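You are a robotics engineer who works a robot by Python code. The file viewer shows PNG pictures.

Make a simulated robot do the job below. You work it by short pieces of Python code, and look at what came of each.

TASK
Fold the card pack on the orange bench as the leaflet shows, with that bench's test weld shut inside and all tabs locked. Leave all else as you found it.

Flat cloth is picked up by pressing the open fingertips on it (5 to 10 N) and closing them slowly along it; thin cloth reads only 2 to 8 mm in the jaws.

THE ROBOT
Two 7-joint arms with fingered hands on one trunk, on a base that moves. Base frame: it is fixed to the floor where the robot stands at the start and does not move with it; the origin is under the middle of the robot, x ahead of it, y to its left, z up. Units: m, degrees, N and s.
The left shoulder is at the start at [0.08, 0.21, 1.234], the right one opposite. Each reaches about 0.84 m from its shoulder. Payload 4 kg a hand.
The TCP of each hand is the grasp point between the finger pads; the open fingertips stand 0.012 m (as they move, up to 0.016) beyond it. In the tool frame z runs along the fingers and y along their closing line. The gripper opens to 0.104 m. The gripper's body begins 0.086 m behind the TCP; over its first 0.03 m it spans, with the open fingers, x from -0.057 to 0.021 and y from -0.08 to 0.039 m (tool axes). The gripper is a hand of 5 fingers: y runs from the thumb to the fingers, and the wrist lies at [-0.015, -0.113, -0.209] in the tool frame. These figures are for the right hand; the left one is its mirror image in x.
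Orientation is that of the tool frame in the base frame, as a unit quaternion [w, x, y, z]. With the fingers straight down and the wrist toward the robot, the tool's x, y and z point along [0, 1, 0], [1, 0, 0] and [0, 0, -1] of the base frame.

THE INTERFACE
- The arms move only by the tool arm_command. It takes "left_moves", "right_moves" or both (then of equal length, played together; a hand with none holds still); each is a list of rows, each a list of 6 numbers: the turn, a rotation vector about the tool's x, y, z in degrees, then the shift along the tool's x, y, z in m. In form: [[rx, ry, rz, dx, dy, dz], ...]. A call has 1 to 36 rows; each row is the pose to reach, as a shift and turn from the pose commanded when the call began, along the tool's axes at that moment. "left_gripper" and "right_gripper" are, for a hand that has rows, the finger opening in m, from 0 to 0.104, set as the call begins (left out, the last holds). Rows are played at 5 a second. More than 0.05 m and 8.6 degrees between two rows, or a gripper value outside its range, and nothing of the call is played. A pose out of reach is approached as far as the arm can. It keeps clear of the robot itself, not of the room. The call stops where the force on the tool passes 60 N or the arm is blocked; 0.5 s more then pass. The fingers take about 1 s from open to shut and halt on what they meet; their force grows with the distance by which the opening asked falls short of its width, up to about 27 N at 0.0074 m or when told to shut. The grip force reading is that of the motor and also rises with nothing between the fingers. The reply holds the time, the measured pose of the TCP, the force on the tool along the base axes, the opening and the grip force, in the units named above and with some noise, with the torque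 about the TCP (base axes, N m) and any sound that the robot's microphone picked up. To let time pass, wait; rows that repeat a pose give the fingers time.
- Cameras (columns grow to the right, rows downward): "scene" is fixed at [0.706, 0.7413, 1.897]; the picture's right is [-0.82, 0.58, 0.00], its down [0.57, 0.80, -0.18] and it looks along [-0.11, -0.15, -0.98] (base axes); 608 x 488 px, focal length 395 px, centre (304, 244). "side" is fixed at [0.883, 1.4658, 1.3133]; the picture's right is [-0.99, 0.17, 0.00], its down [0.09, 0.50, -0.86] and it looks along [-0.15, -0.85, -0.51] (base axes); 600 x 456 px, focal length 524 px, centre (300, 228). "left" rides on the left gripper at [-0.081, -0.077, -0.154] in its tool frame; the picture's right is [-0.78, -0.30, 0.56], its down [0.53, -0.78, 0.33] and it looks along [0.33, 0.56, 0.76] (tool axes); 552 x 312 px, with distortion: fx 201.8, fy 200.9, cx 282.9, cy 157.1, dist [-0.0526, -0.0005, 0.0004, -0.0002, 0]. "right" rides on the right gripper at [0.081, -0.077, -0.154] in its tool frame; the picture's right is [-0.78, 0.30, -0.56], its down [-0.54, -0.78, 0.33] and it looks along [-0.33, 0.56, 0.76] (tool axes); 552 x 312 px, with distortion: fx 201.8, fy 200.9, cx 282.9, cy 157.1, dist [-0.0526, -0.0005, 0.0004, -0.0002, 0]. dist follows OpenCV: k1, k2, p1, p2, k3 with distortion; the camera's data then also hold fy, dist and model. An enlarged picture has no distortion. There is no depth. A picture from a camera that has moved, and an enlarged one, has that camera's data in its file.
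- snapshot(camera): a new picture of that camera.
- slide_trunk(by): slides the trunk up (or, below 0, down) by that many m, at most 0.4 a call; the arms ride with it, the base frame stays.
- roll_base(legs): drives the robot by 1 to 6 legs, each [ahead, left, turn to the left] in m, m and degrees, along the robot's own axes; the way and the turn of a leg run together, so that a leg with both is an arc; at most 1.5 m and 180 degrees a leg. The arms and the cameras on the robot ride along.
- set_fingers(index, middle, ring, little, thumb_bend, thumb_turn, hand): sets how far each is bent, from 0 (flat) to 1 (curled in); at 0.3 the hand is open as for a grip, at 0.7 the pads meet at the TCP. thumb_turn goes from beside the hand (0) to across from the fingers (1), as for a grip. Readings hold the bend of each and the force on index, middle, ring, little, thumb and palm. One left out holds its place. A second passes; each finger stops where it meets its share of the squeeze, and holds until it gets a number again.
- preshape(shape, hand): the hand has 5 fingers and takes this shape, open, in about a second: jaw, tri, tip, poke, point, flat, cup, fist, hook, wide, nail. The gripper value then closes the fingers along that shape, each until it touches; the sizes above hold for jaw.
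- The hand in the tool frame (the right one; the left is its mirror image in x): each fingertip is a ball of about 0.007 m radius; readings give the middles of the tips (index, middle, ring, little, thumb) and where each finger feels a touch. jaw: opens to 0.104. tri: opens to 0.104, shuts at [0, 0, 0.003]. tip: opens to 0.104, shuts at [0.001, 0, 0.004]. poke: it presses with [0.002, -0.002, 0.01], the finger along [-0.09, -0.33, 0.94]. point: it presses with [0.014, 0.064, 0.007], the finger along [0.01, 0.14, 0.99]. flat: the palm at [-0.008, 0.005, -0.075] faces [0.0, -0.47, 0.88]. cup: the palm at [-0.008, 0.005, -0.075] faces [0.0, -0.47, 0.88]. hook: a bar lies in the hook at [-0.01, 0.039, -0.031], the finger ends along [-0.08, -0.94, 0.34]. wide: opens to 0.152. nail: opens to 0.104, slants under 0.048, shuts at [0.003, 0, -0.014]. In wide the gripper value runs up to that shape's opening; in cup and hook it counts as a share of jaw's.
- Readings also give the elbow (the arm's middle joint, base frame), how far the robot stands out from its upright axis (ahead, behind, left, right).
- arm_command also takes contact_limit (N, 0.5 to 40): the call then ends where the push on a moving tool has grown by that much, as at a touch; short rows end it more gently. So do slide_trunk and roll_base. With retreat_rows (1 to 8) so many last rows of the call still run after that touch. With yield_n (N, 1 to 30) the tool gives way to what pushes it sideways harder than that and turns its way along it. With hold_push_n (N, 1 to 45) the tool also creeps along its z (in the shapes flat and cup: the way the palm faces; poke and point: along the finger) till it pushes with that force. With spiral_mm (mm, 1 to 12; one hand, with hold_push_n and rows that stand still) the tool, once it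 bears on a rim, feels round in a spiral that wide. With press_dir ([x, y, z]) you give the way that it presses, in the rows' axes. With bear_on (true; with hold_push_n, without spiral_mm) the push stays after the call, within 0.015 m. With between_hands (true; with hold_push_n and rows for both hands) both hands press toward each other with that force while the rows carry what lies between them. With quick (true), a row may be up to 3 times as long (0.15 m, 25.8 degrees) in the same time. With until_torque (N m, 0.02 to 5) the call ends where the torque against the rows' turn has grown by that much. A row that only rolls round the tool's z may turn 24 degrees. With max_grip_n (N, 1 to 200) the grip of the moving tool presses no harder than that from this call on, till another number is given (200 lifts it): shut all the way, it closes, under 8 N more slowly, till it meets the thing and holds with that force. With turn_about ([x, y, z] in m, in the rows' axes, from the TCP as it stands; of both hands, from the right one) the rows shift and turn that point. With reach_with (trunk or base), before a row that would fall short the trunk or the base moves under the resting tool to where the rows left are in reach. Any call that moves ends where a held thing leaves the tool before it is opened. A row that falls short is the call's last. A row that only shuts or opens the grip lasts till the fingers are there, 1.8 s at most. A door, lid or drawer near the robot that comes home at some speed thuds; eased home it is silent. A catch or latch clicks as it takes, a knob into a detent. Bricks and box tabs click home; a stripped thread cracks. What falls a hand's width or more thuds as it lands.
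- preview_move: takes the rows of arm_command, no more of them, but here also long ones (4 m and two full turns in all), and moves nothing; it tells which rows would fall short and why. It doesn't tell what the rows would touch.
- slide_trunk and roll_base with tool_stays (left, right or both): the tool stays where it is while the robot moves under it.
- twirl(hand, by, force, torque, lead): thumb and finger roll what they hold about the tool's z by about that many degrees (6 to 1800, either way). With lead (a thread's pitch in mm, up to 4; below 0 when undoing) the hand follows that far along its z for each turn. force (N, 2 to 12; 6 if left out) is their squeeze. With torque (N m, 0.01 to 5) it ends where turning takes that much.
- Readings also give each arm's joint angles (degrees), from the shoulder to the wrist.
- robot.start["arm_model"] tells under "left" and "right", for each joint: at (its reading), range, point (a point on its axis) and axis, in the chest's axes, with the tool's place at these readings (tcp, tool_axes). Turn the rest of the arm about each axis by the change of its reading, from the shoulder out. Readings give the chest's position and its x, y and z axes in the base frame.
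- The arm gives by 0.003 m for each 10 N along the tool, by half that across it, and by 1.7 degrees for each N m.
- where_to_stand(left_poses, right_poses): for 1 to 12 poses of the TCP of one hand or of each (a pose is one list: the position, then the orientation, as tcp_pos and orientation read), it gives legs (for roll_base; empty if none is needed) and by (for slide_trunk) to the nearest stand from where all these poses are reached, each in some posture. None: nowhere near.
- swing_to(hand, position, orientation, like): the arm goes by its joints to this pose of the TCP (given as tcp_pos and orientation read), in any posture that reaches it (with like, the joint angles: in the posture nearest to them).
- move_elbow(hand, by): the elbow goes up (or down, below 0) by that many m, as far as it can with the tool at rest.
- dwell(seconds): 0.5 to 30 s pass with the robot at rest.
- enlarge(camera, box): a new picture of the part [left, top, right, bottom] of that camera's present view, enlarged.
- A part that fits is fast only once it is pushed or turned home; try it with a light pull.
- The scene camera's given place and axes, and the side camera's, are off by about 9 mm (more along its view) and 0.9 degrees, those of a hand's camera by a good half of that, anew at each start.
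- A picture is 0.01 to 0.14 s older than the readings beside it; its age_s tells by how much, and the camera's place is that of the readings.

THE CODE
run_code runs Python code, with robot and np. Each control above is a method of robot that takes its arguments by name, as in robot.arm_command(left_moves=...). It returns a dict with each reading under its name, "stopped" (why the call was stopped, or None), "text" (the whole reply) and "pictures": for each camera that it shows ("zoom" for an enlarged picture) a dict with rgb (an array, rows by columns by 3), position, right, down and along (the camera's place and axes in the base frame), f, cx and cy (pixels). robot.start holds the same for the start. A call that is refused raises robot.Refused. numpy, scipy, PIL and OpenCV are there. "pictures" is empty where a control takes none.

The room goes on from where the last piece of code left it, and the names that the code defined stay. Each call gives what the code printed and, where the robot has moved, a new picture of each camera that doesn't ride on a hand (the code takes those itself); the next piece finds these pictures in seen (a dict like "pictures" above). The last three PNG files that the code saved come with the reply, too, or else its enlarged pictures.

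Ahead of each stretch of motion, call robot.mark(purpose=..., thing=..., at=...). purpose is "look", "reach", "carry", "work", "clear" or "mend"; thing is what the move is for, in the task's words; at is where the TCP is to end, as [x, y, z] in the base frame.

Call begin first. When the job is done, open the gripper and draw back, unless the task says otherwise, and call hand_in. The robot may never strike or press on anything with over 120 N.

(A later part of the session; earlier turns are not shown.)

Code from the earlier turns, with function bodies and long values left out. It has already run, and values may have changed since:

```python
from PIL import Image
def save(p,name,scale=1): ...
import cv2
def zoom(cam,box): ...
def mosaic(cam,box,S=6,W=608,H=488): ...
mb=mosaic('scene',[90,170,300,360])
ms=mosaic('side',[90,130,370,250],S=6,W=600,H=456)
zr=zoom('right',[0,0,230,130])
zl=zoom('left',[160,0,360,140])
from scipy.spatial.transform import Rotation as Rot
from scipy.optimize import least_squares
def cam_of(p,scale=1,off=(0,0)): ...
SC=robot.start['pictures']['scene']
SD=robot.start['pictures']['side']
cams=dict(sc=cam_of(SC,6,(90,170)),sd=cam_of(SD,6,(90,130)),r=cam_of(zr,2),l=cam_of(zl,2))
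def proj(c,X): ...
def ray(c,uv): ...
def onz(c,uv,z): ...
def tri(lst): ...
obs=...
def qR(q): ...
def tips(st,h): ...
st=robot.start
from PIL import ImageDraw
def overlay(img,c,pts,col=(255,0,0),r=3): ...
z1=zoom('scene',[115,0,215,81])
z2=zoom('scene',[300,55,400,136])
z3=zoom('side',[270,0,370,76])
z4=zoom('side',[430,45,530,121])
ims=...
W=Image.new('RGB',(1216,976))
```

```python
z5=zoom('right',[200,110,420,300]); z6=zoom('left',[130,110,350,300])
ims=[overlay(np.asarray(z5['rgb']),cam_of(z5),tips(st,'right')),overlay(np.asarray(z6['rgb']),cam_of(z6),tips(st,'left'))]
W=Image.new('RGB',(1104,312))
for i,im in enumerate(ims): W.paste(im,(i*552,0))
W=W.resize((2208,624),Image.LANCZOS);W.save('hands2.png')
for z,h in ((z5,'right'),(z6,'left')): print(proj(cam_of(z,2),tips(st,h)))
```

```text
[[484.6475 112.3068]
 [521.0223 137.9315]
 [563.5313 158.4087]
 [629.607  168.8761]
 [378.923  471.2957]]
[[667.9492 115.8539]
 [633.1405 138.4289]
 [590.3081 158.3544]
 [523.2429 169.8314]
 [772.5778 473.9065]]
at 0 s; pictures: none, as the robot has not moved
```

View /workdir/runs/start0/hands2.png

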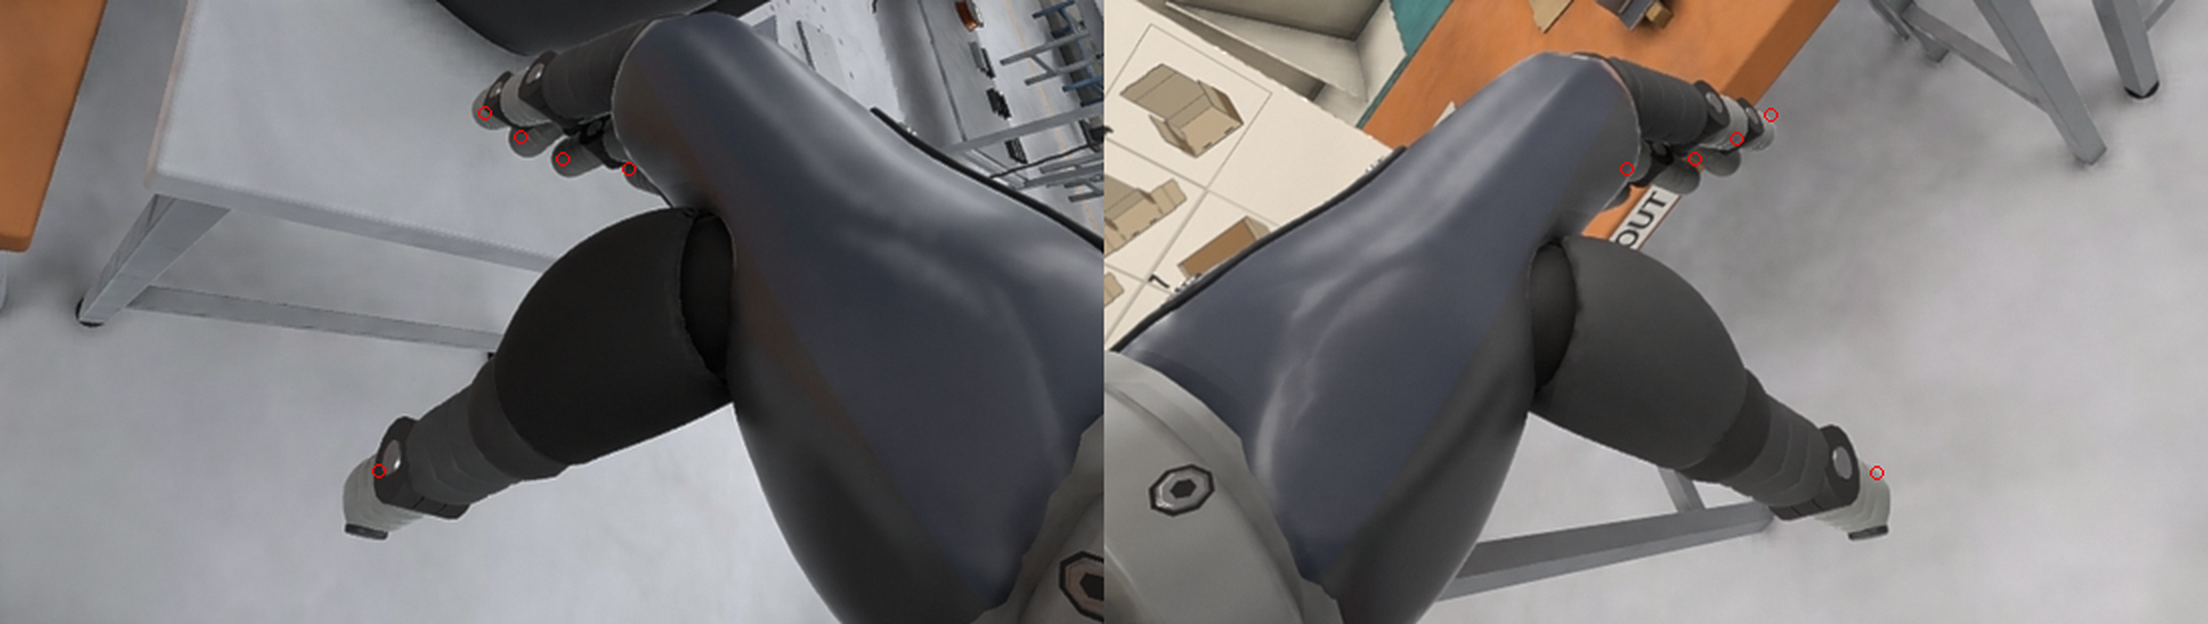

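```python
TR,TL=tips(st,'right'),tips(st,'left')
known=[('sc',cam_of(z1),TR[0],(243,449),4),('sc',cam_of(z1),TR[4],(486,290),6),('sc',cam_of(z2),TL[3],(282,398),5),('sc',cam_of(z2),TL[2],(247,396),6),
('sd',cam_of(z3),TR[0],(152,284),3),('sd',cam_of(z3),TR[4],(409,270),5),('sd',cam_of(z4),TL[4],(444,330),5),('sd',cam_of(z4),TL[3],(224,324),4),('sd',cam_of(z4),TL[2],(188,362),4),
('r',cam_of(z5,2),TR[0],(492,110),5),('r',cam_of(z5,2),TR[1],(528,138),5),('r',cam_of(z5,2),TR[2],(571,159),5),('r',cam_of(z5,2),TR[4],(374,488),12),
('l',cam_of(z6,2),TL[0],(652,130),5),('l',cam_of(z6,2),TL[1],(617,157),5),('l',cam_of(z6,2),TL[2],(576,176),5),('l',cam_of(z6,2),TL[4],(754,500),12)]
CN=['sc','sd','r','l']
def corr(c,d):  # d: rotvec (cam frame, rad), shift (cam frame)
    c=dict(c); c['pos']=c['pos']+d[3:]@c['R']; c['R']=Rot.from_rotvec(d[:3]).as_matrix()@c['R']; return c
keys=list(obs)
X0=np.array([tri([(cams[c],uv) for c,uv in obs[k].items()]) for k in keys])
def res(p):
    D={n:p[6*i:6*i+6] for i,n in enumerate(CN)}; X=p[24:].reshape(-1,3); r=[]
    for k,x in zip(keys,X):
        for c,uv in obs[k].items(): r+=list((proj(corr(cams[c],D[c]),x)-uv)/(4 if k in('tc','tb') else 1.5))
    for n,c,x,uv,s in known: r+=list((proj(corr(c,D[n]),x)-uv)/s)
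    for n in CN:
        k=1 if n in('sc','sd') else .6
        r+=list(D[n][:3]/np.radians(.6*k))+list(D[n][3:]/(np.array([.006,.006,.01])*k))
    zs=np.array([X[keys.index(k)][2] for k in['s1','s2','s3','s4','s5','s6']]); r+=list((zs-zs.mean())/.0002)
    return np.array(r)
sol=least_squares(res,np.r_[np.zeros(24),X0.ravel()])
D={n:sol.x[6*i:6*i+6] for i,n in enumerate(CN)}; P=dict(zip(keys,sol.x[24:].reshape(-1,3)))
for n in CN: print(n,np.degrees(D[n][:3]),D[n][3:])
for k in keys: print(k,P[k],[np.round(proj(corr(cams[c],D[c]),P[k])-uv,1) for c,uv in obs[k].items()])
for n,c,x,uv,s in known: print(n,np.round(proj(corr(c,D[n]),x)-uv,1))
```

```text
sc [ 0.184  -0.665   0.0877] [-0.0026 -0.0003  0.0185]
sd [0.5686 0.3778 0.1155] [ 0.006   0.0038 -0.0037]
r [0.1493 0.1127 0.2763] [-0.0011  0.      0.0078]
l [-0.5077 -0.2671 -0.1842] [ 0.004  -0.0042 -0.0019]
A [0.8146 0.2117 0.8041] [array([0.3, 0.1]), array([-0.2,  0.1]), array([0.2, 0.8]), array([-0.9, -0.3])]
B [0.7937 0.2647 0.804 ] [array([ 1.2, -1.1]), array([-2.8, -1.5]), array([-1.2,  0.6]), array([0.6, 1.6])]
C [0.7138 0.6172 0.8031] [array([ 0.3, -0.1]), array([-0.5, -0.3]), array([0.2, 0.9])]
D [0.8316 0.6468 0.8039] [array([0.6, 0. ]), array([0.1, 0.3]), array([ 0.1, -1.7])]
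E [1.1262 0.4175 0.8053] [array([-0.5, -0.7]), array([-0. ,  0.6]), array([-0.7,  0.4]), array([-1.5, -0.5])]
F [1.0852 0.5808 0.8055] [array([ 0.1, -0.1]), array([-0.4, -0.5]), array([0.4, 1.5])]
s1 [0.8113 0.3313 0.8046] [array([-0.1,  0.2]), array([ 0.5, -0.5]), array([ 0.2, -0.8]), array([ 0.3, -0.3])]
s2 [0.8793 0.3483 0.8047] [array([0.1, 0.4]), array([0.4, 0.4]), array([ 0.3, -0. ]), array([ 0.3, -0.5])]
s3 [0.7813 0.3726 0.8047] [array([0.7, 0.7]), array([ 0.6, -0.2]), array([ 1. , -0.4]), array([ 0.3, -0.2])]
s4 [0.7597 0.46   0.8047] [array([0.5, 0.8]), array([0.6, 0.2]), array([0.8, 0.2]), array([0.1, 0. ])]
s5 [0.7671 0.5099 0.8046] [array([ 0.3, -0. ]), array([ 0. , -0.4]), array([-0. , -0.9]), array([ 1.2, -0.7])]
s6 [0.8351 0.5269 0.8047] [array([0.2, 0.6]), array([ 0.1, -0.1]), array([ 1.2, -0.3])]
w1 [0.6945 0.4075 0.8176] [array([0.3, 0.7]), array([ 0.4, -0.4]), array([0.4, 0.1])]
w2 [0.6423 0.3887 0.8177] [array([-0.1, -0.4]), array([0.3, 0.1]), array([-0.9,  0.7])]
w3 [0.6026 0.5011 0.8174] [array([-0.4, -0.4]), array([0. , 0.2]), array([-0.5,  0.4])]
w4 [0.6541 0.5201 0.8175] [array([-0.5,  0.2]), array([0.4, 0. ])]
wt1 [0.6685 0.3986 0.8414] [array([-1.1,  0.6]), array([0. , 0.8]), array([-1.1,  0.8]), array([ 0.3, -2.1])]
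wt2 [0.6287 0.5111 0.8411] [array([-2. , -1.1]), array([0.6, 0.9]), array([-1.8,  1. ])]
tc [0.6007 0.1739 0.7992] [array([-0.3,  0.3]), array([0.4, 0.1]), array([ 0.1, -0.2])]
tb [1.0691 0.3398 0.8016] [array([-2.1,  0.5]), array([1.2, 0.4]), array([-2.5, -1.4]), array([ 3., -1.])]
sc [2.4 0.2]
sc [-4.5 -3.1]
sc [-0.1 -0.9]
sc [ 3.7 -2.1]
sd [1.1 2.2]
sd [ 0.6 -0.4]
sd [ 1.9 -3.4]
sd [-4.2  0.6]
sd [-0.1 -0.3]
r [-1.7 -0.8]
r [-0.3 -2. ]
r [ 0.5 -1.6]
r [ 5.1 -2.8]
l [1.9 3.6]
l [ 2.8 -1.3]
l [ 1.3 -0.5]
l [ 0.1 -6.6]
at 0 s; pictures: none, as the robot has not moved
```

```python
def C(p,n,scale=1,off=(0,0)): return corr(cam_of(p,scale,off),D[n])
th=np.arctan2(*(P['s2']-P['s1']+P['s6']-P['s5'])[[1,0]]); th2=np.arctan2(*((P['s5']-P['s1']+P['s6']-P['s2'])[[1,0]]))-np.pi/2
print(np.degrees([th,th2]))
th=th2
O=(P['s1']+P['s2']+P['s5']+P['s6'])/4; print(O)
def Rz(a): return Rot.from_rotvec([0,0,a]).as_matrix()
def ortho(img,c,O,th,xr,yr,z,res=0.0004,grid=0.02):
    # picture: up = card +X (away from robot), left = card +Y
    xs=np.arange(xr[1],xr[0],-res); ys=np.arange(yr[1],yr[0],-res)
    Yg,Xg=np.meshgrid(ys,xs); Q=np.stack([Xg,Yg,np.zeros_like(Xg)],-1)@Rz(th).T+np.array([O[0],O[1],z])
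    uv=proj(c,Q).astype(np.float32); o=cv2.remap(np.asarray(img),uv[...,0],uv[...,1],cv2.INTER_CUBIC)
    im=Image.fromarray(o); d=ImageDraw.Draw(im,'RGBA')
    if grid:
        for x in np.arange(np.ceil(xr[0]/grid),xr[1]/grid)*grid:
            v=(xr[1]-x)/res; d.line([0,v,im.width,v],fill=(0,0,255,50)); d.text((2,v-10),'%d'%round(x*1000),fill=(255,255,0))
        for y in np.arange(np.ceil(yr[0]/grid),yr[1]/grid)*grid:
            u=(yr[1]-y)/res; d.line([u,0,u,im.height],fill=(0,0,255,50)); d.text((u+2,2),'%d'%round(y*1000),fill=(255,255,0))
    return im
ortho(mb,corr(cams['sc'],D['sc']),O,th,(-0.24,0.32),(-0.28,0.28),0.8045).save('ortho.png')
def tocard(X): return (np.asarray(X)-O)@Rz(th)
for k in keys: print(k,tocard(P[k]))
csc=corr(cams['sc'],D['sc'])
for n,uv in dict(bl=(404,451),br=(711,725),fl=(604,233),fr=(919,506),wallL=(327,537),wallR=(632,811),lidL=(336,548),lidR=(616,801),flapL=(152,750),flapR=(427,1008),ear1=(258,421),ear2=(274,475),ear3=(301,374),ear4=(314,373),ear1r=(760,872),ear2r=(699,858),ear3r=(802,824),ear4r=(802,809),oc=(1005,579),oc2=(1001,585),tab1=(1072,701),tab2=(1041,737),tab3=(968,821),tab4=(934,857),lt1=(104,884),lt2=(148,926),lt3=(248,1020),lt4=(293,1063),sa=(585,266),sb=(591,271),sc=(549,315),sd=(544,309),fa=(647,298),fb=(699,344),fc=(693,350),fd=(640,305)).items(): print(n,tocard(onz(csc,uv,0.8045))[:2]*1000)
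```

```text
[14.0441 13.9067]
[0.8232 0.4291 0.8046]
A [-0.0606 -0.209  -0.0005]
B [-0.0682 -0.1525 -0.0007]
C [-0.0609  0.2088 -0.0016]
D [ 0.0604  0.2093 -0.0007]
E [ 0.2913 -0.0841  0.0007]
F [0.2908 0.0843 0.0009]
s1 [-0.0351 -0.0921 -0.    ]
s2 [ 0.0351 -0.0919  0.    ]
s3 [-0.0542 -0.0448  0.    ]
s4 [-0.0542  0.0452  0.0001]
s5 [-0.0351  0.0919 -0.    ]
s6 [0.0351 0.0921 0.    ]
w1 [-0.1301  0.0099  0.013 ]
w2 [-0.1853  0.0042  0.013 ]
w3 [-0.1968  0.1229  0.0128]
w4 [-0.1423  0.129   0.0128]
wt1 [-0.1575  0.0076  0.0368]
wt2 [-0.1691  0.1264  0.0364]
tc [-0.2773 -0.1943 -0.0054]
tb [ 0.2172 -0.1458 -0.003 ]
bl [ 68.4286 -95.7544]
br [67.9155 96.1994]
fl [-66.1881 -98.1596]
fr [-66.8042  99.7111]
wallL [119.6603 -94.178 ]
wallR [118.7521  95.7577]
lidL [120.5834 -87.5216]
lidR [120.2002  87.3111]
flapL [238.9572 -85.0722]
flapR [239.4793  86.7909]
ear1 [ 102.0924 -156.076 ]
ear2 [ 115.1056 -132.6775]
ear3 [  73.5973 -156.8627]
ear4 [  69.3607 -152.688 ]
ear1r [101.162  157.2529]
ear2r [114.3475 132.5469]
ear3r [ 73.5277 157.0266]
ear4r [ 68.6694 152.5221]
oc [-67.4906 151.9306]
oc2 [-64.259  152.3919]
tab1 [-46.0243 211.8107]
tab2 [-24.8602 211.9945]
tab3 [ 24.2459 212.194 ]
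tab4 [ 45.8792 211.3638]
lt1 [294.1225 -58.7837]
lt2 [294.2672 -31.0046]
lt3 [294.1544  31.0892]
lt4 [294.3146  58.9808]
sa [-48.9219 -93.8378]
sb [-49.0097 -90.0737]
sc [-21.0993 -90.1824]
sd [-21.6478 -93.9147]
fa [-56.6355 -61.5374]
fb [-56.4469 -28.3094]
fc [-52.5625 -28.4499]
fd [-52.0889 -61.6825]
at 0 s; pictures: ortho.png
```

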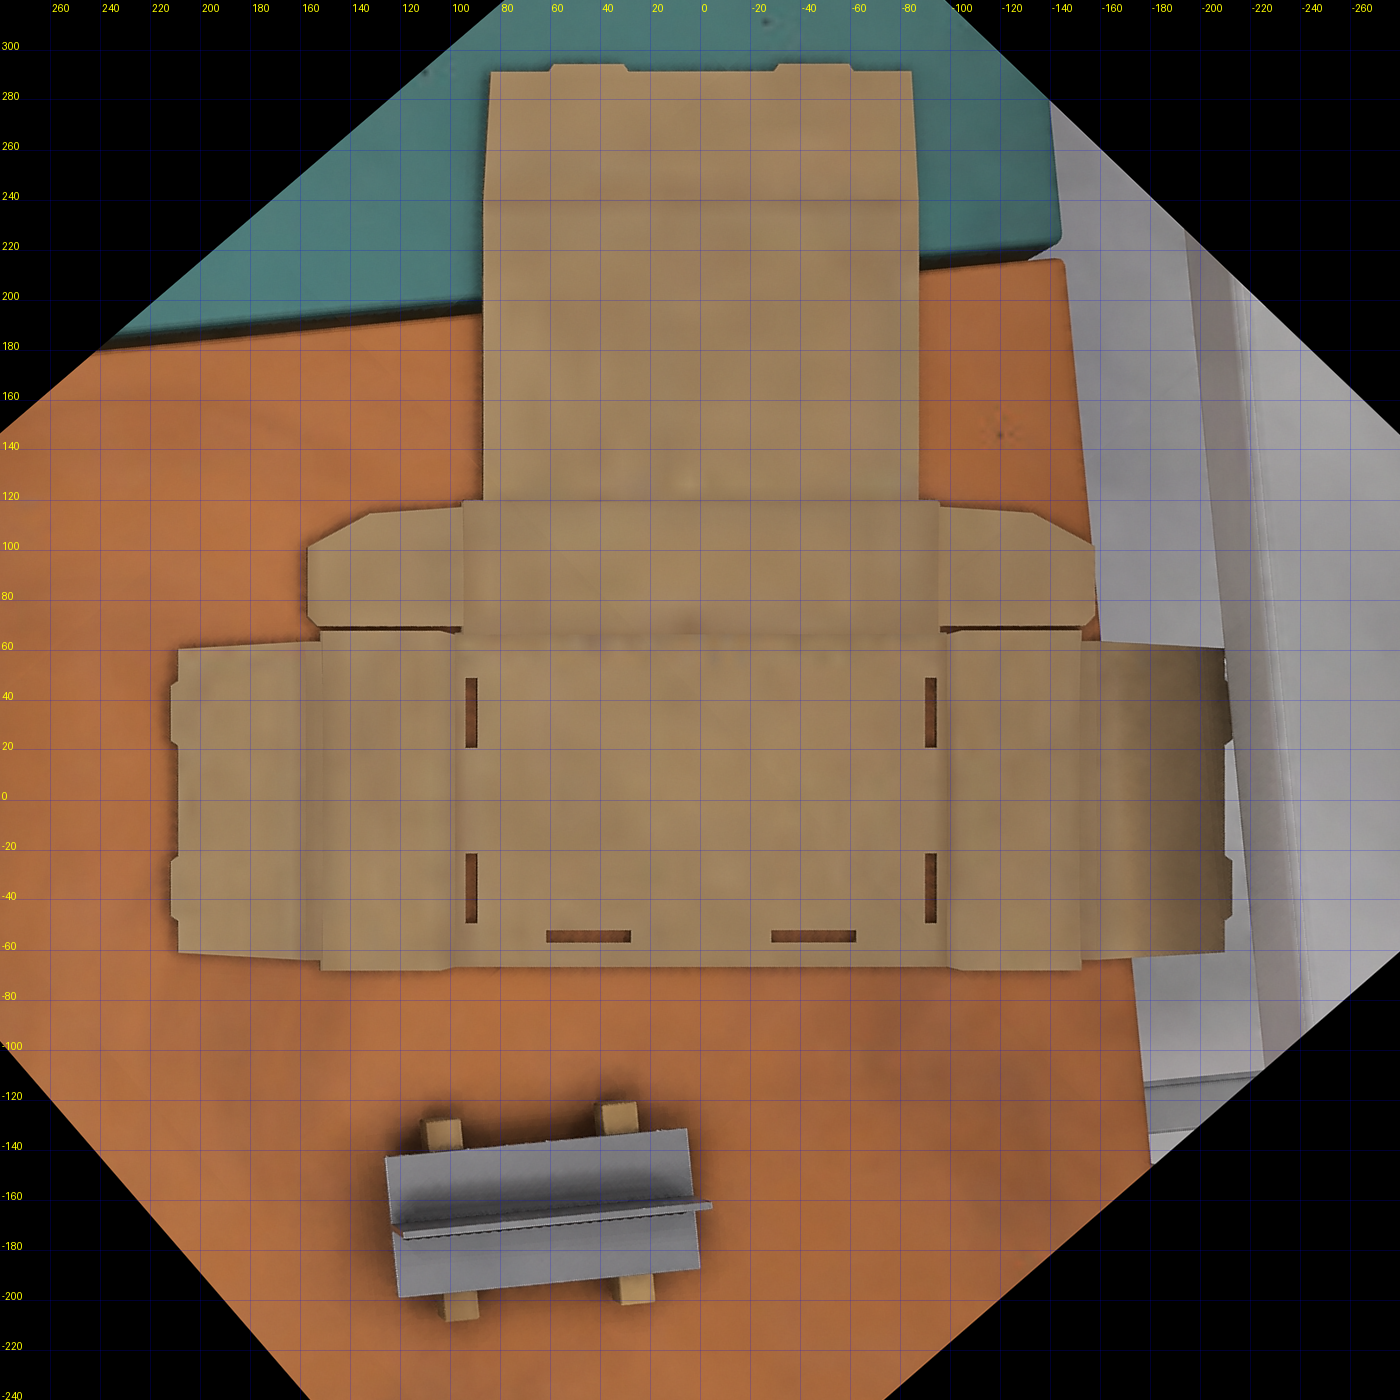

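```python
m1=mosaic('scene',[0,0,608,488],S=3); Image.fromarray(m1).save('sc3.png')
m2=mosaic('side',[0,0,600,456],S=3,W=600,H=456); Image.fromarray(m2).save('sd3.png')
```

```text
at 0 s; pictures: sc3.png, sd3.png
```

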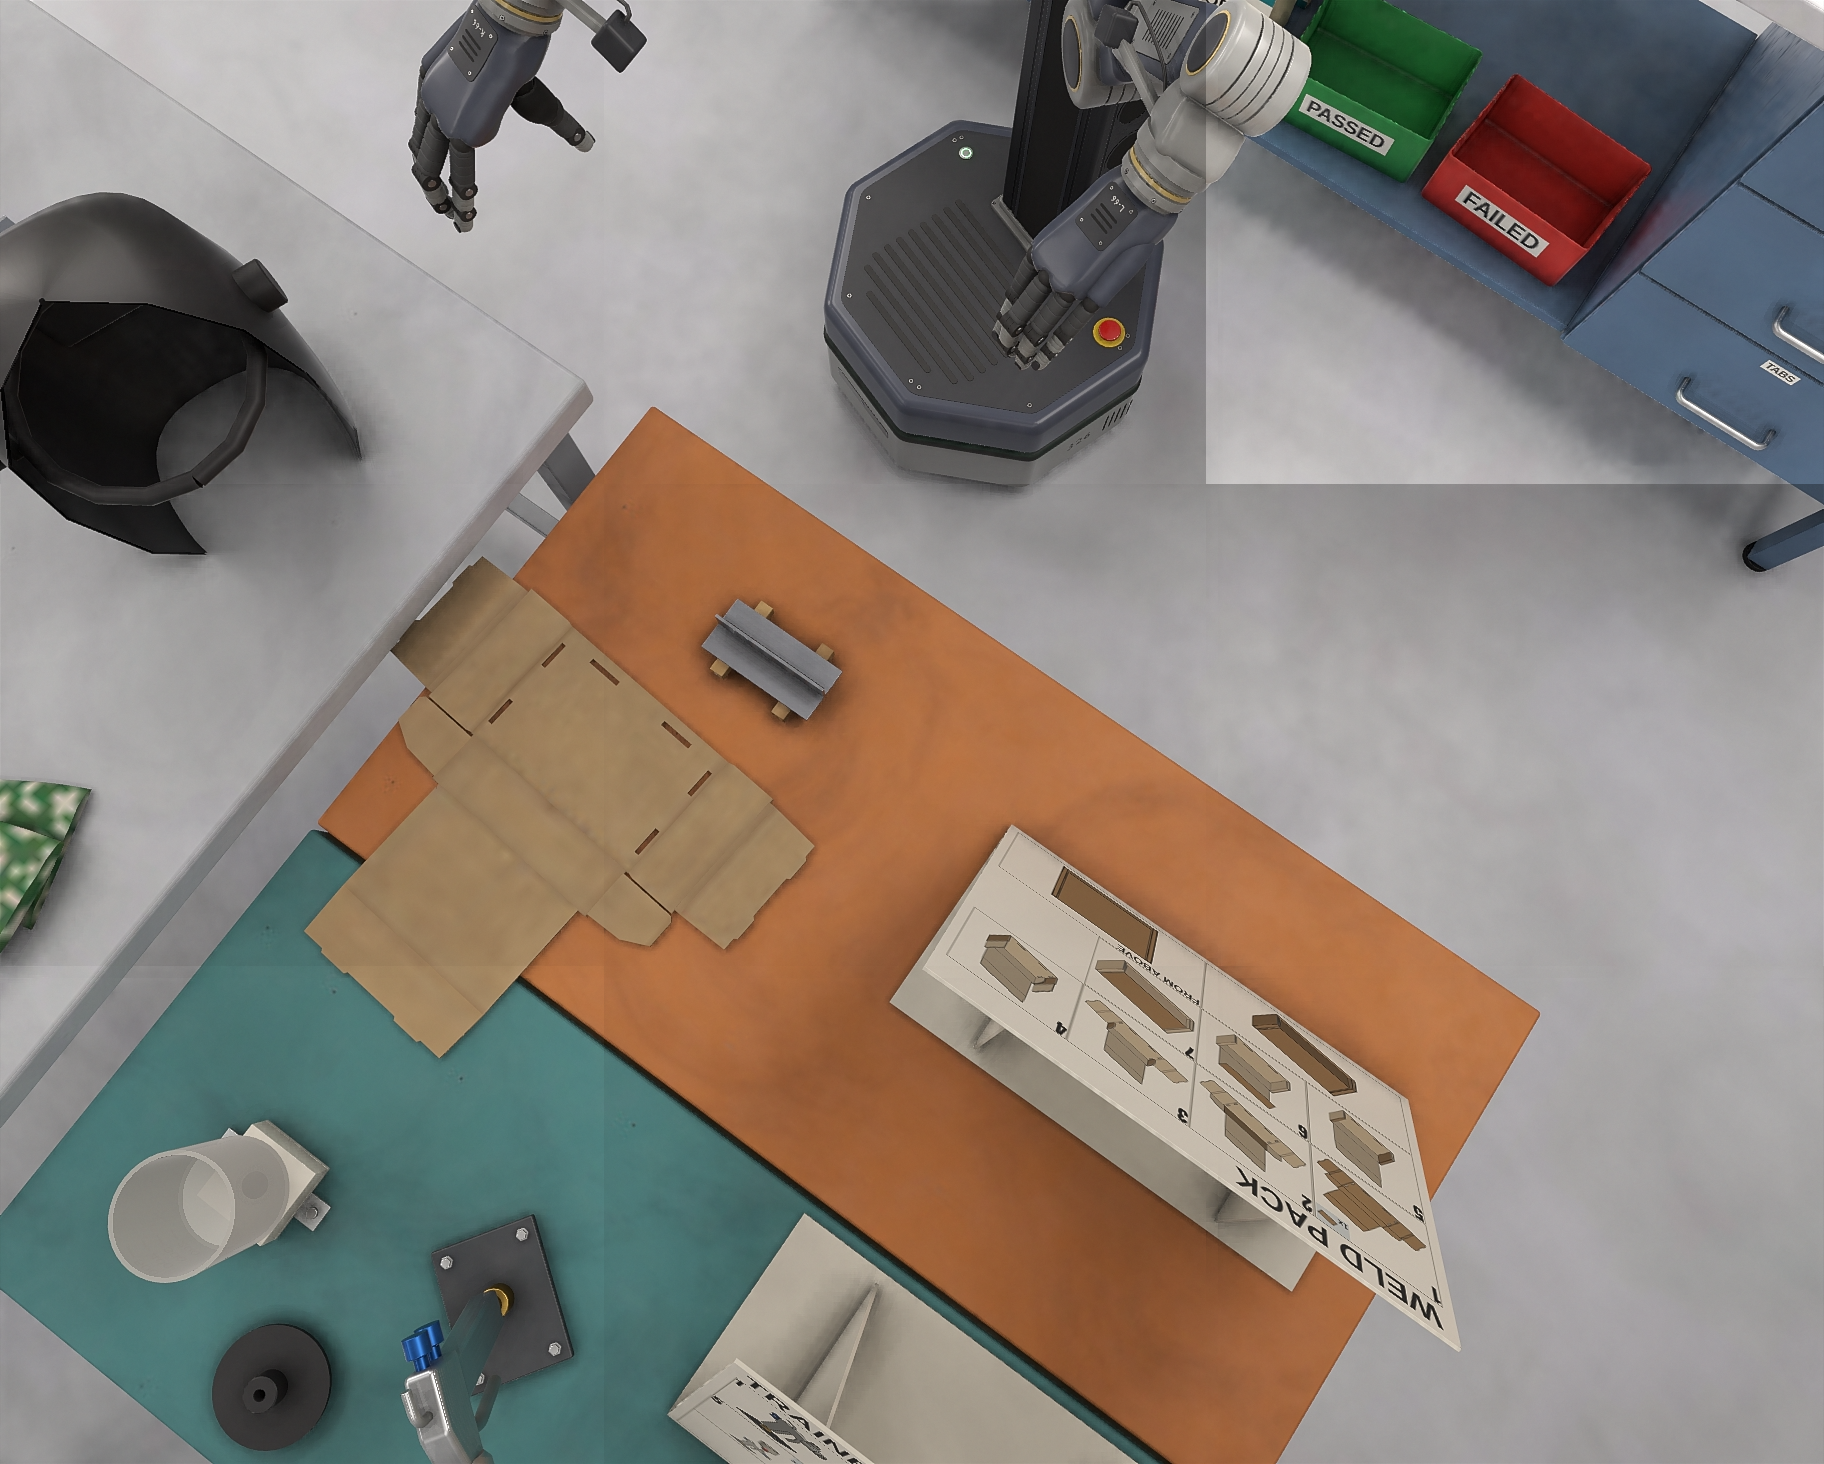

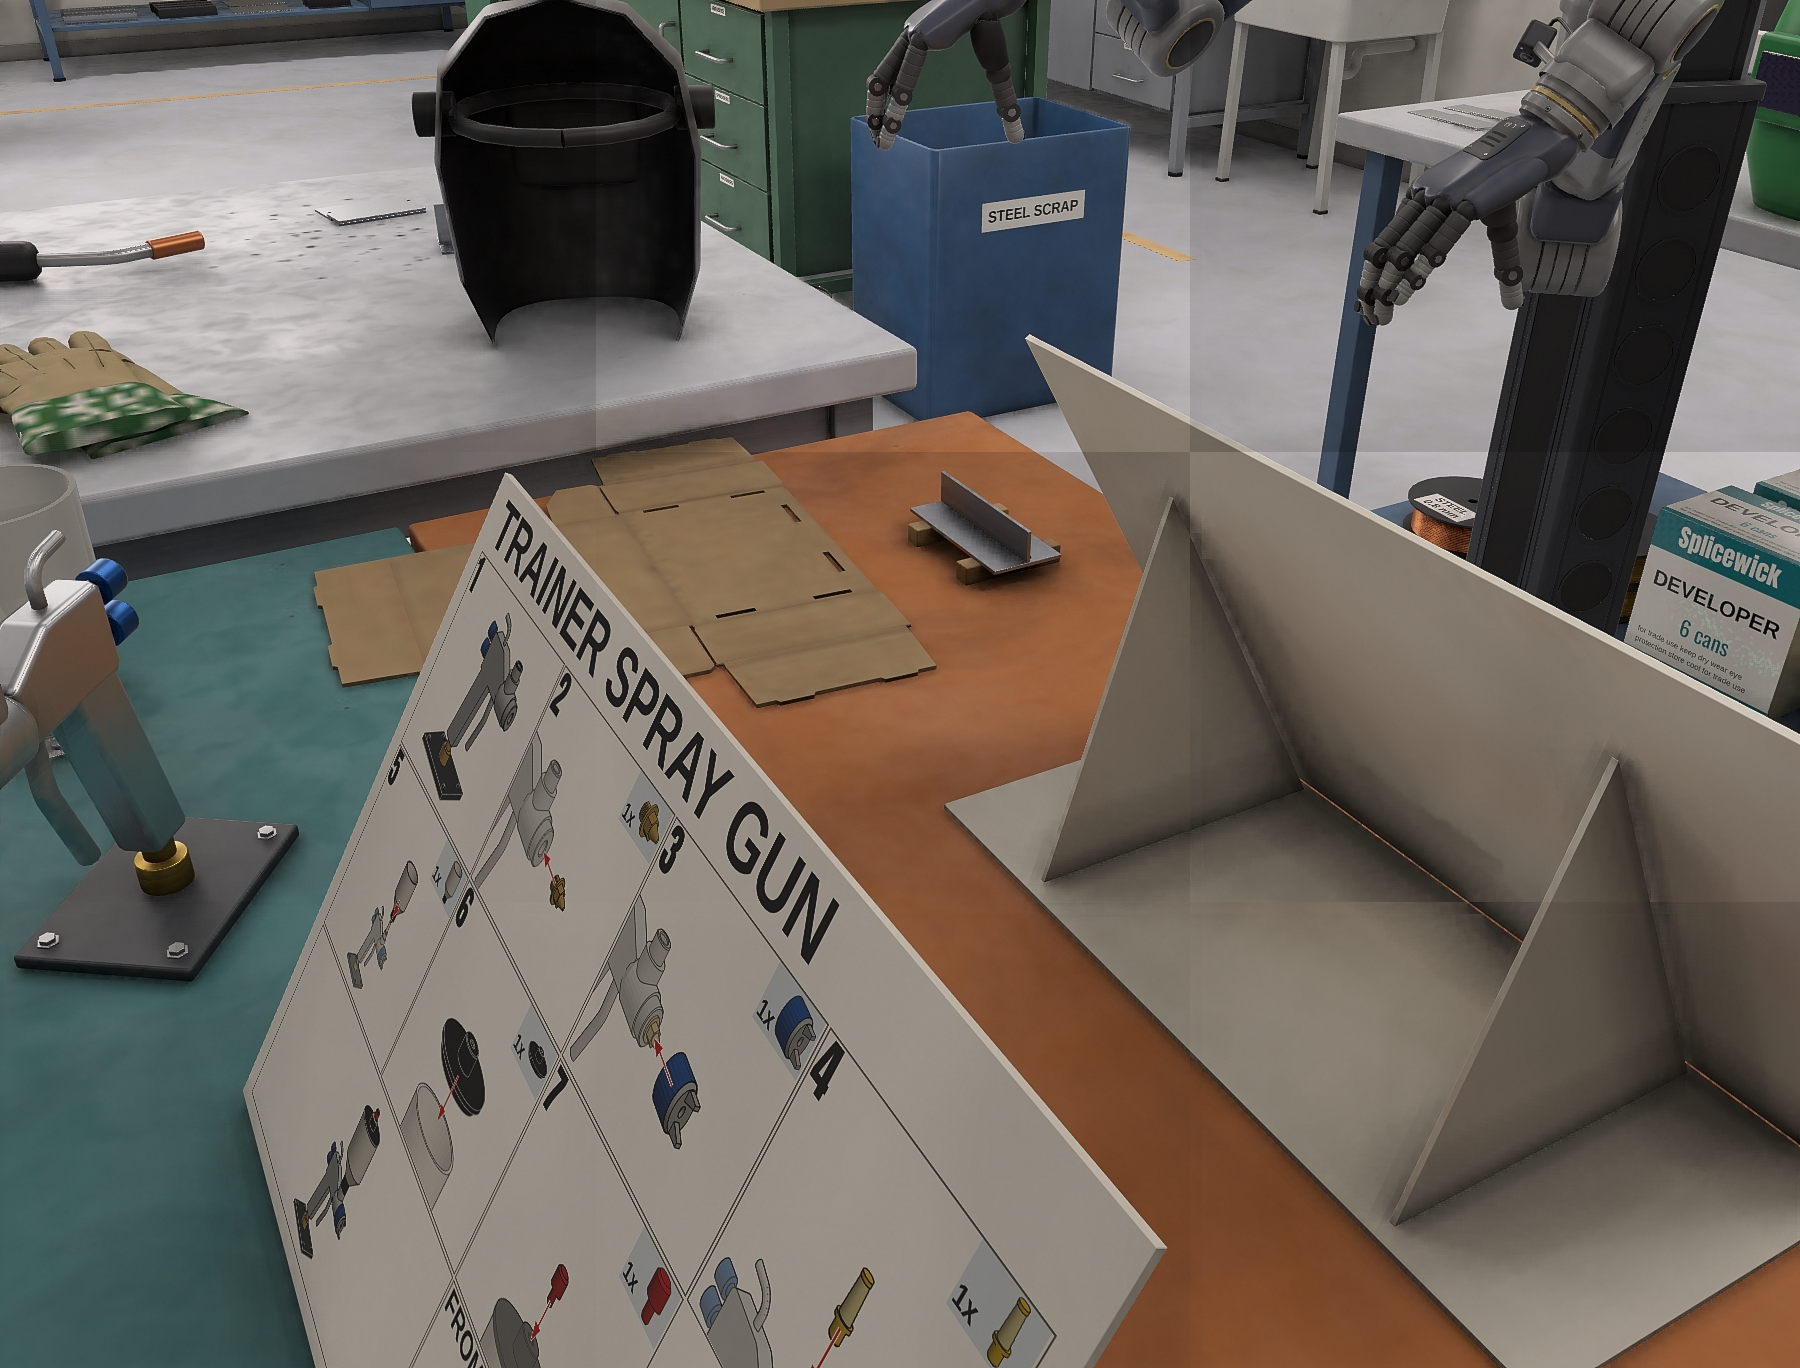

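```python
c3=C(SC,'sc',3); d3=C(SD,'sd',3)
O0=O.copy(); th0=th
for n,a,b in [('gray corner top',(584,383),(913,349)),('gray corner bot',(592,398),(915,388)),('helm tip1',(360,458),(681,340)),('helm tip2',(206,553),(494,345)),('helm knob',(268,280),(708,105)),('leaf top',(924,971),(1028,337)),('leaf base back',(890,1001),(945,804)),('spray leaf top',(669,1415),(507,474)),('gun blue',(420,1340),(105,580)),('glove',(90,789),(247,412))]:
    X=tri([(c3,a),(d3,b)]); print(n,X,tocard(X),proj(c3,X)-a)
for n,a,z in [('leaf front',(1012,826),0.802),('leaf front2',(1408,1099),0.802),('bench FL',(1539,1013),0.802),('bench FR',(653,407),0.802),('gray edge',(0,1095),0.87),('gray edge',(400,605),0.87),('cup',(328,1168),0.802),('gun plate',(534,1215),0.81),('col1',(993,203),0.25),('col2',(1030,252),0.25),('base1',(880,410),0.25),('base2',(1040,435),0.25),('base3',(830,295),0.25),('base4',(1143,355),0.25)]:
    X=onz(c3,a,z); print(n,X,tocard(X))
```

```text
gray corner top [0.6459 0.1434 0.849 ] [-0.2407 -0.2347  0.0443] [-1.3444  0.5084]
gray corner bot [0.6446 0.1395 0.8113] [-0.243  -0.2382  0.0067] [-0.1029  0.0388]
helm tip1 [0.8504 0.0904 0.8515] [-0.055  -0.3353  0.0468] [ 1.3954 -0.5502]
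helm tip2 [1.0109 0.092  0.856 ] [ 0.1012 -0.3723  0.0514] [-1.5991  0.6851]
helm knob [0.8091 0.0447 1.0424] [-0.1061 -0.3697  0.2377] [-1.2321  0.4288]
leaf top [0.6988 0.7582 1.0661] [-0.0416  0.3494  0.2615] [ 1.0681 -0.4288]
leaf base back [0.7371 0.7687 0.8039] [-0.002   0.3503 -0.0007] [ 0.0239 -0.0105]
spray leaf top [0.96  0.886 1.075] [0.2426 0.4106 0.2704] [ 34.5314 -27.0986]
gun blue [1.1379 0.7626 0.9747] [0.3856 0.2481 0.17  ] [-1.1901  1.0963]
glove [1.1964 0.2213 0.8552] [ 0.3123 -0.2914  0.0506] [-0.9025  0.4739]
leaf front [0.5569 0.7059 0.802 ] [-0.1919  0.3327 -0.0026]
leaf front2 [0.4149 1.1007 0.802 ] [-0.2349  0.75   -0.0026]
bench FL [0.2722 1.1118 0.802 ] [-0.3707  0.7951 -0.0026]
bench FR [0.6007 0.176  0.802 ] [-0.2768 -0.1922 -0.0026]
gray edge [1.3672 0.4092 0.87  ] [ 0.5232 -0.15    0.0654]
gray edge [0.8904 0.2403 0.87  ] [ 0.0199 -0.1995  0.0654]
cup [1.212  0.6035 0.802 ] [ 0.4193  0.0758 -0.0026]
gun plate [1.0857 0.7385 0.81  ] [0.3292 0.2372 0.0054]
col1 [-0.058  -0.0938  0.25  ] [-0.981  -0.2958 -0.5546]
col2 [-0.0556  0.0046  0.25  ] [-0.955  -0.2009 -0.5546]
base1 [0.2768 0.0836 0.25  ] [-0.6134 -0.2041 -0.5546]
base2 [0.1073 0.2504 0.25  ] [-0.7378 -0.0015 -0.5546]
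base3 [ 0.2322 -0.1102  0.25  ] [-0.7033 -0.3814 -0.5546]
base4 [-0.0937  0.2365  0.25  ] [-0.9363  0.0334 -0.5546]
at 0 s; pictures: none, as the robot has not moved
```

```python
za=zoom('right',[265,118,357,170]); zb=zoom('right',[220,232,312,284]); zc=zoom('side',[278,20,318,50]); zd=zoom('side',[445,80,485,110])
W=Image.new('RGB',(1200,768))
W.paste(Image.fromarray(za['rgb']),(0,0));W.paste(Image.fromarray(zb['rgb']),(600,0));W.paste(Image.fromarray(zc['rgb']),(0,312));W.paste(Image.fromarray(zd['rgb']),(600,312))
W=W.resize((1800,1152),Image.LANCZOS);W.save('nails.png'); print(za['f'],zb['f'],zc['f'],zd['f'])
ze=zoom('side',[235,205,275,240]);zf=zoom('side',[98,200,138,235]);zg=zoom('side',[285,205,325,235]); zh=zoom('side',[115,165,165,200])
W=Image.new('RGB',(1200,912))
for i,z in enumerate([ze,zf,zg,zh]): W.paste(Image.fromarray(z['rgb']),((i%2)*600,(i//2)*456))
W.save('edges.png'); print(ze['f'],zf['f'],zg['f'],zh['f'])
```

```text
1199.4 1150.8 7865.9 7865.9
6832.1 6832.1 7865.9 6292.8
at 0 s; pictures: nails.png, edges.png
```

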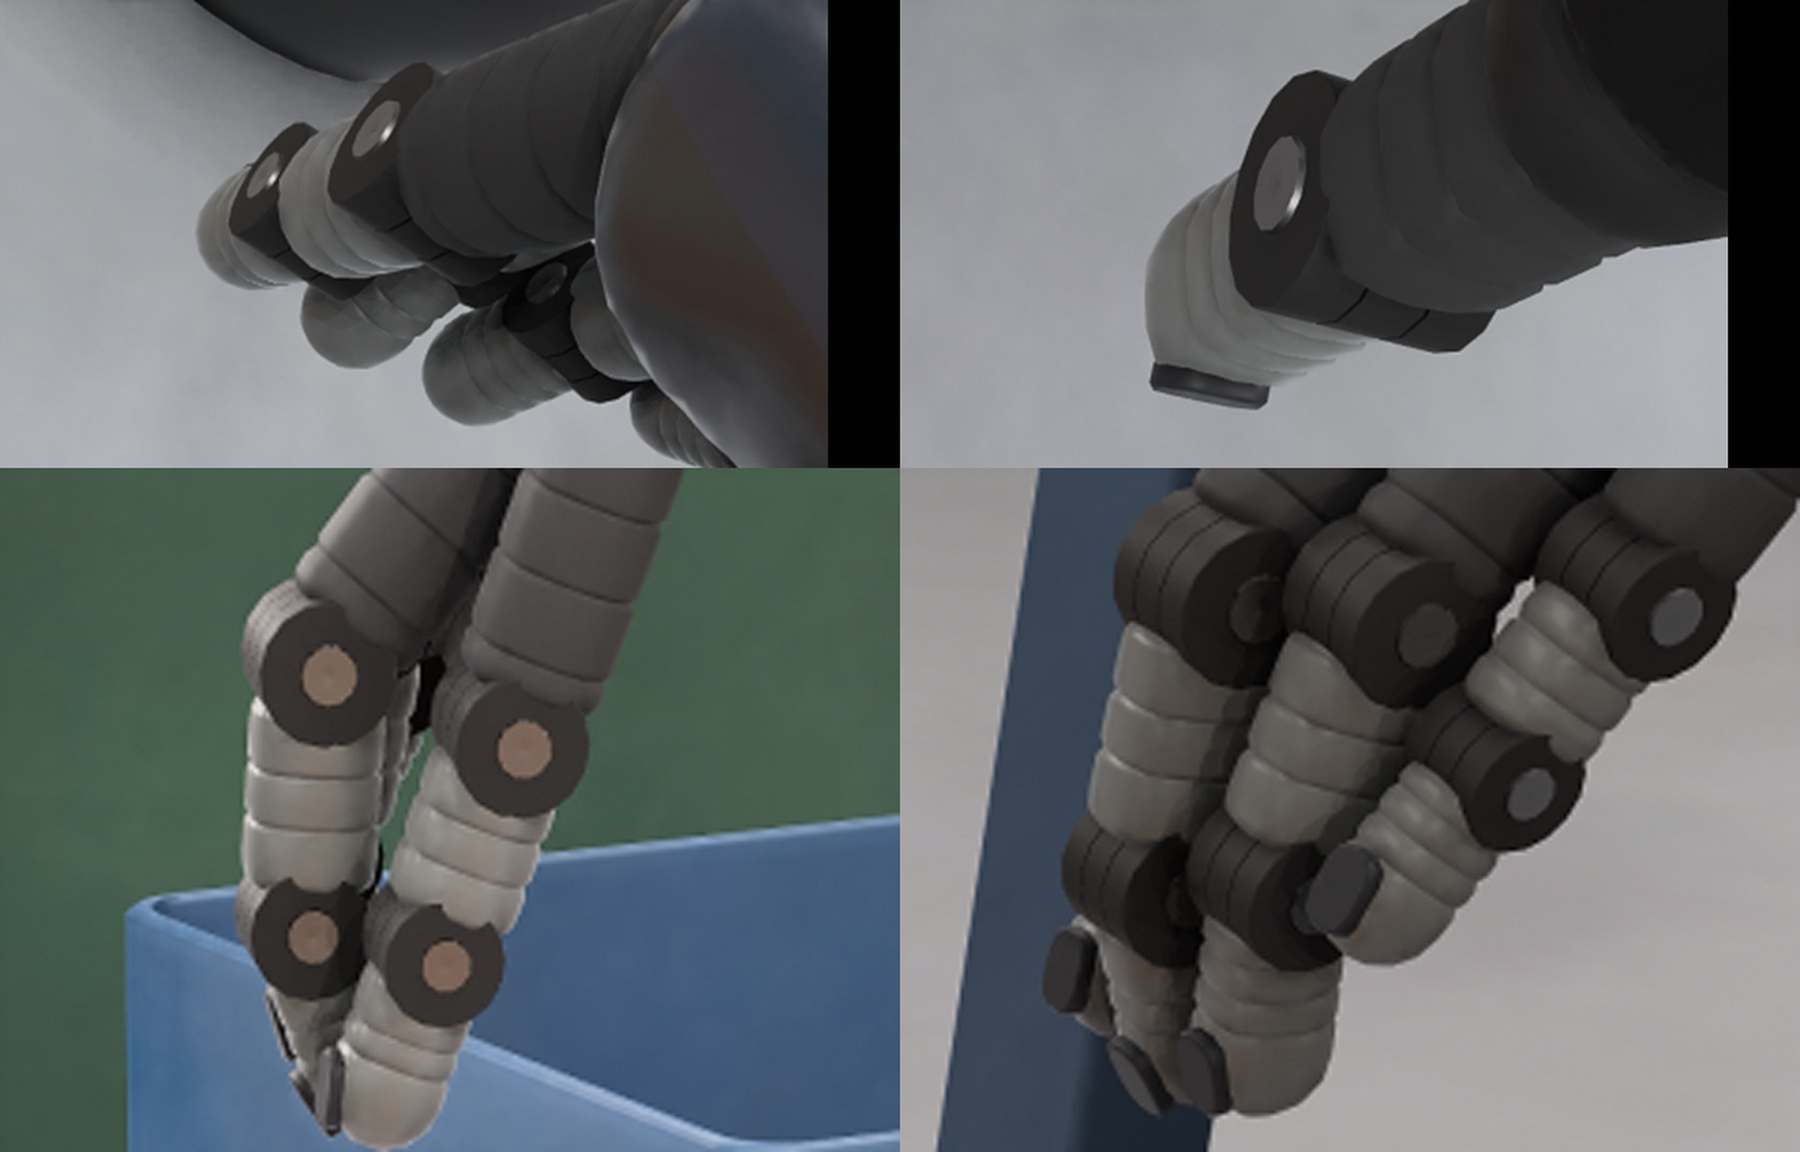

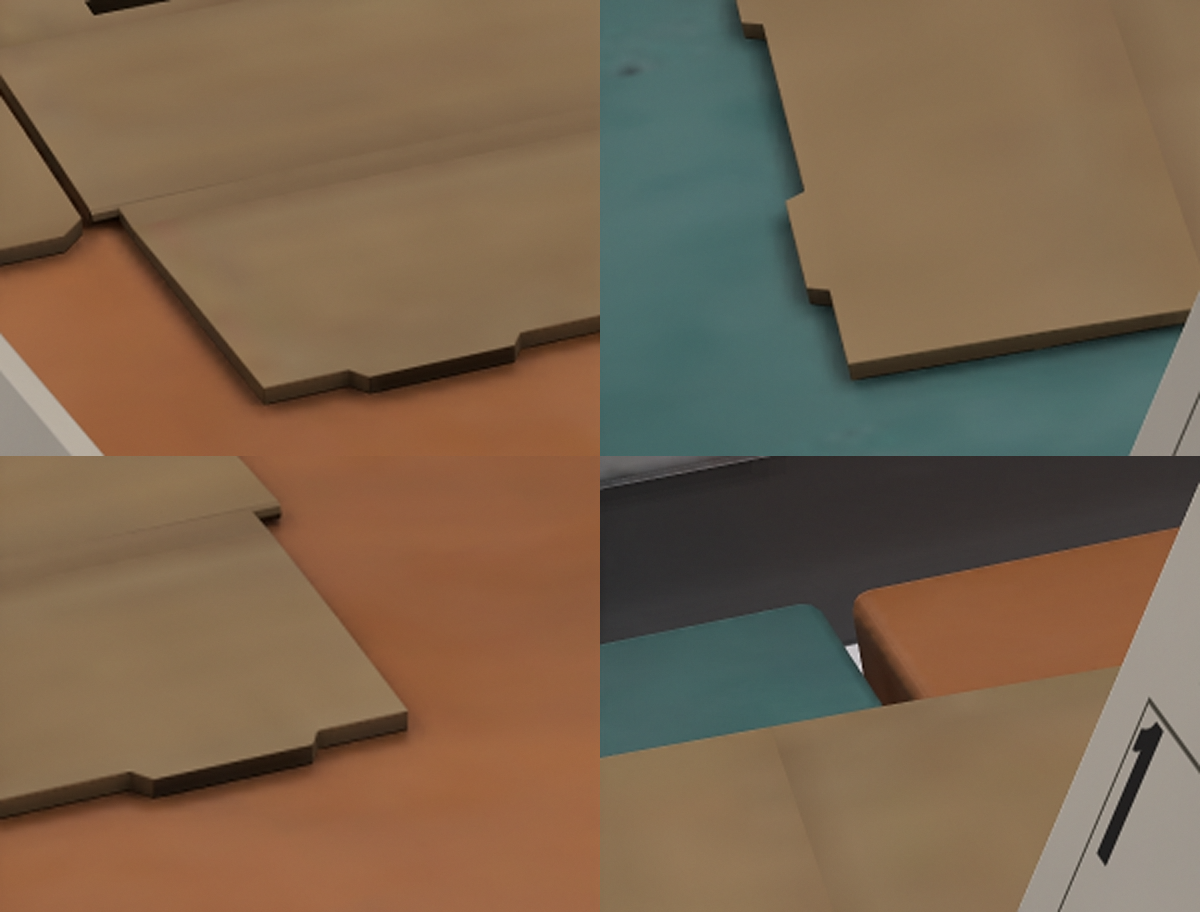

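```python
r=robot.snapshot(camera='left'); print([k for k in r.keys()]); print(r['text'][:600])
pl=r['pictures']['left']
def undist(p,uv):
    K=np.array([[p['f'],0,p['cx']],[0,p['fy'],p['cy']],[0,0,1]])
    n=cv2.undistortPoints(np.array([[uv]],float),K,np.array(p['dist']))[0,0]
    return (p['cx']+p['f']*n[0],p['cy']+p['f']*n[1])
for n,uv in [('orange foot',(750/2,315/2)),('gray foot',(781/2,275/2))]:
    X=onz(C(pl,'l'),undist(pl,uv),0.0); print(n,X,tocard(X))
AM=robot.start['arm_model']
def fk(h,q):
    m=AM[h]; R=np.eye(3); t=np.zeros(3); pts=[]
    for i in range(7):
        a=np.array(m['axis'][i],float); a/=np.linalg.norm(a); p=np.array(m['point'][i])
        pts.append(R@p+t)
        Ri=Rot.from_rotvec(a*np.radians(q[i]-m['at'][i])).as_matrix()
        t=R@(p-Ri@p)+t; R=R@Ri
    return R@np.array(m['tcp'])+t, R@np.array(m['tool_axes']).T, pts
def ik(h,p,R,q0,w=0.002):
    lo,hi=np.array(AM[h]['range']).T
    def f(q):
        pp,RR,_=fk(h,q); return np.r_[(pp-p)*100,Rot.from_matrix(RR@R.T).as_rotvec()*20,(q-q0)*w]
    s=least_squares(f,np.clip(q0,lo+1,hi-1),bounds=(lo,hi)); pp,RR,pts=fk(h,s.x)
    return s.x,np.linalg.norm(pp-p),np.degrees(np.linalg.norm(Rot.from_matrix(RR@R.T).as_rotvec())),pts
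R0=np.array([[0,1,0],[1,0,0],[0,0,-1.]]).T
def Rx(a): return Rot.from_rotvec([np.radians(a),0,0]).as_matrix()
def Ry(a): return Rot.from_rotvec([0,np.radians(a),0]).as_matrix()
def RZ(a): return Rz(np.radians(a))
# test stand: robot centre in card frame
for stand in [(-0.47,0.03),(-0.50,0.03)]:
    ch=np.array([stand[0],stand[1],1.234-0.8046])
    for name,h,p,R in [('Lscoop','left',(0.17,0.09,0.005),Rx(-45)@RZ(90)@R0),('Lscoop90','left',(0.05,0.08,0.1),Rx(-60)@RZ(90)@R0),('Lscoop120','left',(0.0,0.08,0.09),Rx(-60)@RZ(90)@R0),('Rhold','right',(-0.03,0,0.01),Ry(-22)@RZ(80)@R0),('Lwing','left',(0,0.25,0.005),Rx(-45)@RZ(90)@R0),('Rwing','right',(0,-0.15,0.005),Rx(45)@RZ(-90)@R0),('Rpinch','right',(0,-0.05,0.03),RZ(90)@R0),('Lpinch','left',(0,0.14,0.03),RZ(-90)@R0)]:
        q,e,ea,pts=ik(h,np.array(p)-ch,R,np.array(AM[h]['at']))
        print(name,np.round(q),round(e,4),round(ea,1),'elbow',pts[3]+ch,'wrist',pts[5]+ch, 'z',R[:,2])
```

```text
['stopped', 'text', 'taken', 'pictures']
taken
orange foot [0.6479 0.2468 0.    ] [-0.214  -0.1348 -0.8046]
gray foot [0.7007 0.1224 0.    ] [-0.1926 -0.2683 -0.8046]
Lscoop [-10.  62.  13.  17.  -3. -78.  95.] 0.0001 0.0 elbow [-0.1417  0.1881  0.2725] wrist [0.1549 0.1577 0.2332] z [ 0.     -0.7071 -0.7071]
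Lscoop90 [ -26.   39.   34.   76.    2. -111.   89.] 0.0 0.0 elbow [-0.2376  0.1511  0.1877] wrist [0.035  0.2044 0.3028] z [ 0.    -0.866 -0.5  ]
Lscoop120 [ -30.   29.   34.   88.    8. -113.   92.] 0.0 0.0 elbow [-0.282   0.1638  0.1606] wrist [-0.015   0.2045  0.2928] z [ 0.    -0.866 -0.5  ]
Rhold [ 10.   3. -24.  97.  32. -66. -77.] 0.0 0.0 elbow [-0.395  -0.1887  0.129 ] wrist [-0.1129 -0.1143  0.2021] z [ 0.3746  0.     -0.9272]
Lwing [  -8.   25.   28.   80.   -4. -105.   72.] 0.0 0.0 elbow [-0.2849  0.2142  0.1503] wrist [-0.015   0.3177  0.2331] z [ 0.     -0.7071 -0.7071]
Rwing [  13.   22.  -10.   82.   12. -104.   89.] 0.0 0.0 elbow [-0.3018 -0.2049  0.1439] wrist [-0.015  -0.2177  0.2331] z [ 0.      0.7071 -0.7071]
Rpinch [ 19.  30. -32.  75.  52. -91. -73.] 0.0 0.0 elbow [-0.2668 -0.2347  0.1618] wrist [ 0.015  -0.1635  0.2391] z [ 0.  0. -1.]
Lpinch [  -2.   27.    6.   75.   35. -102.  -85.] 0.0 0.0 elbow [-0.2727  0.2329  0.1542] wrist [0.0149 0.2534 0.2392] z [ 0.  0. -1.]
Lscoop [ -8.  70.   6.   2.   3. -69.  96.] 0.0077 2.3 elbow [-0.1508  0.1977  0.3086] wrist [0.1381 0.1589 0.2347] z [ 0.     -0.7071 -0.7071]
Lscoop90 [ -23.   44.   33.   68.    1. -108.   88.] 0.0 0.0 elbow [-0.2442  0.153   0.2037] wrist [0.035  0.2044 0.3028] z [ 0.    -0.866 -0.5  ]
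Lscoop120 [ -28.   35.   35.   81.    4. -111.   90.] 0.0 0.0 elbow [-0.2872  0.1556  0.1748] wrist [-0.015   0.2045  0.2928] z [ 0.    -0.866 -0.5  ]
Rhold [ 16.  10. -33.  91.  35. -65. -75.] 0.0 0.0 elbow [-0.392  -0.201   0.1311] wrist [-0.1129 -0.1143  0.2021] z [ 0.3746  0.     -0.9272]
Lwing [  -7.   30.   28.   73.   -6. -103.   71.] 0.0 0.0 elbow [-0.2879  0.2131  0.1624] wrist [-0.015   0.3177  0.2331] z [ 0.     -0.7071 -0.7071]
Rwing [  12.   27.  -10.   74.   13. -102.   90.] 0.0 0.0 elbow [-0.305  -0.209   0.1543] wrist [-0.015  -0.2177  0.2331] z [ 0.      0.7071 -0.7071]
Rpinch [ 15.  35. -30.  67.  53. -89. -75.] 0.0 0.0 elbow [-0.2705 -0.2331  0.1755] wrist [ 0.015  -0.1635  0.2391] z [ 0.  0. -1.]
Lpinch [  -2.   33.    6.   67.   34. -100.  -87.] 0.0 0.0 elbow [-0.2762  0.2318  0.1674] wrist [0.0149 0.2534 0.2392] z [ 0.  0. -1.]
at 0 s; pictures: none, as the robot has not moved
```

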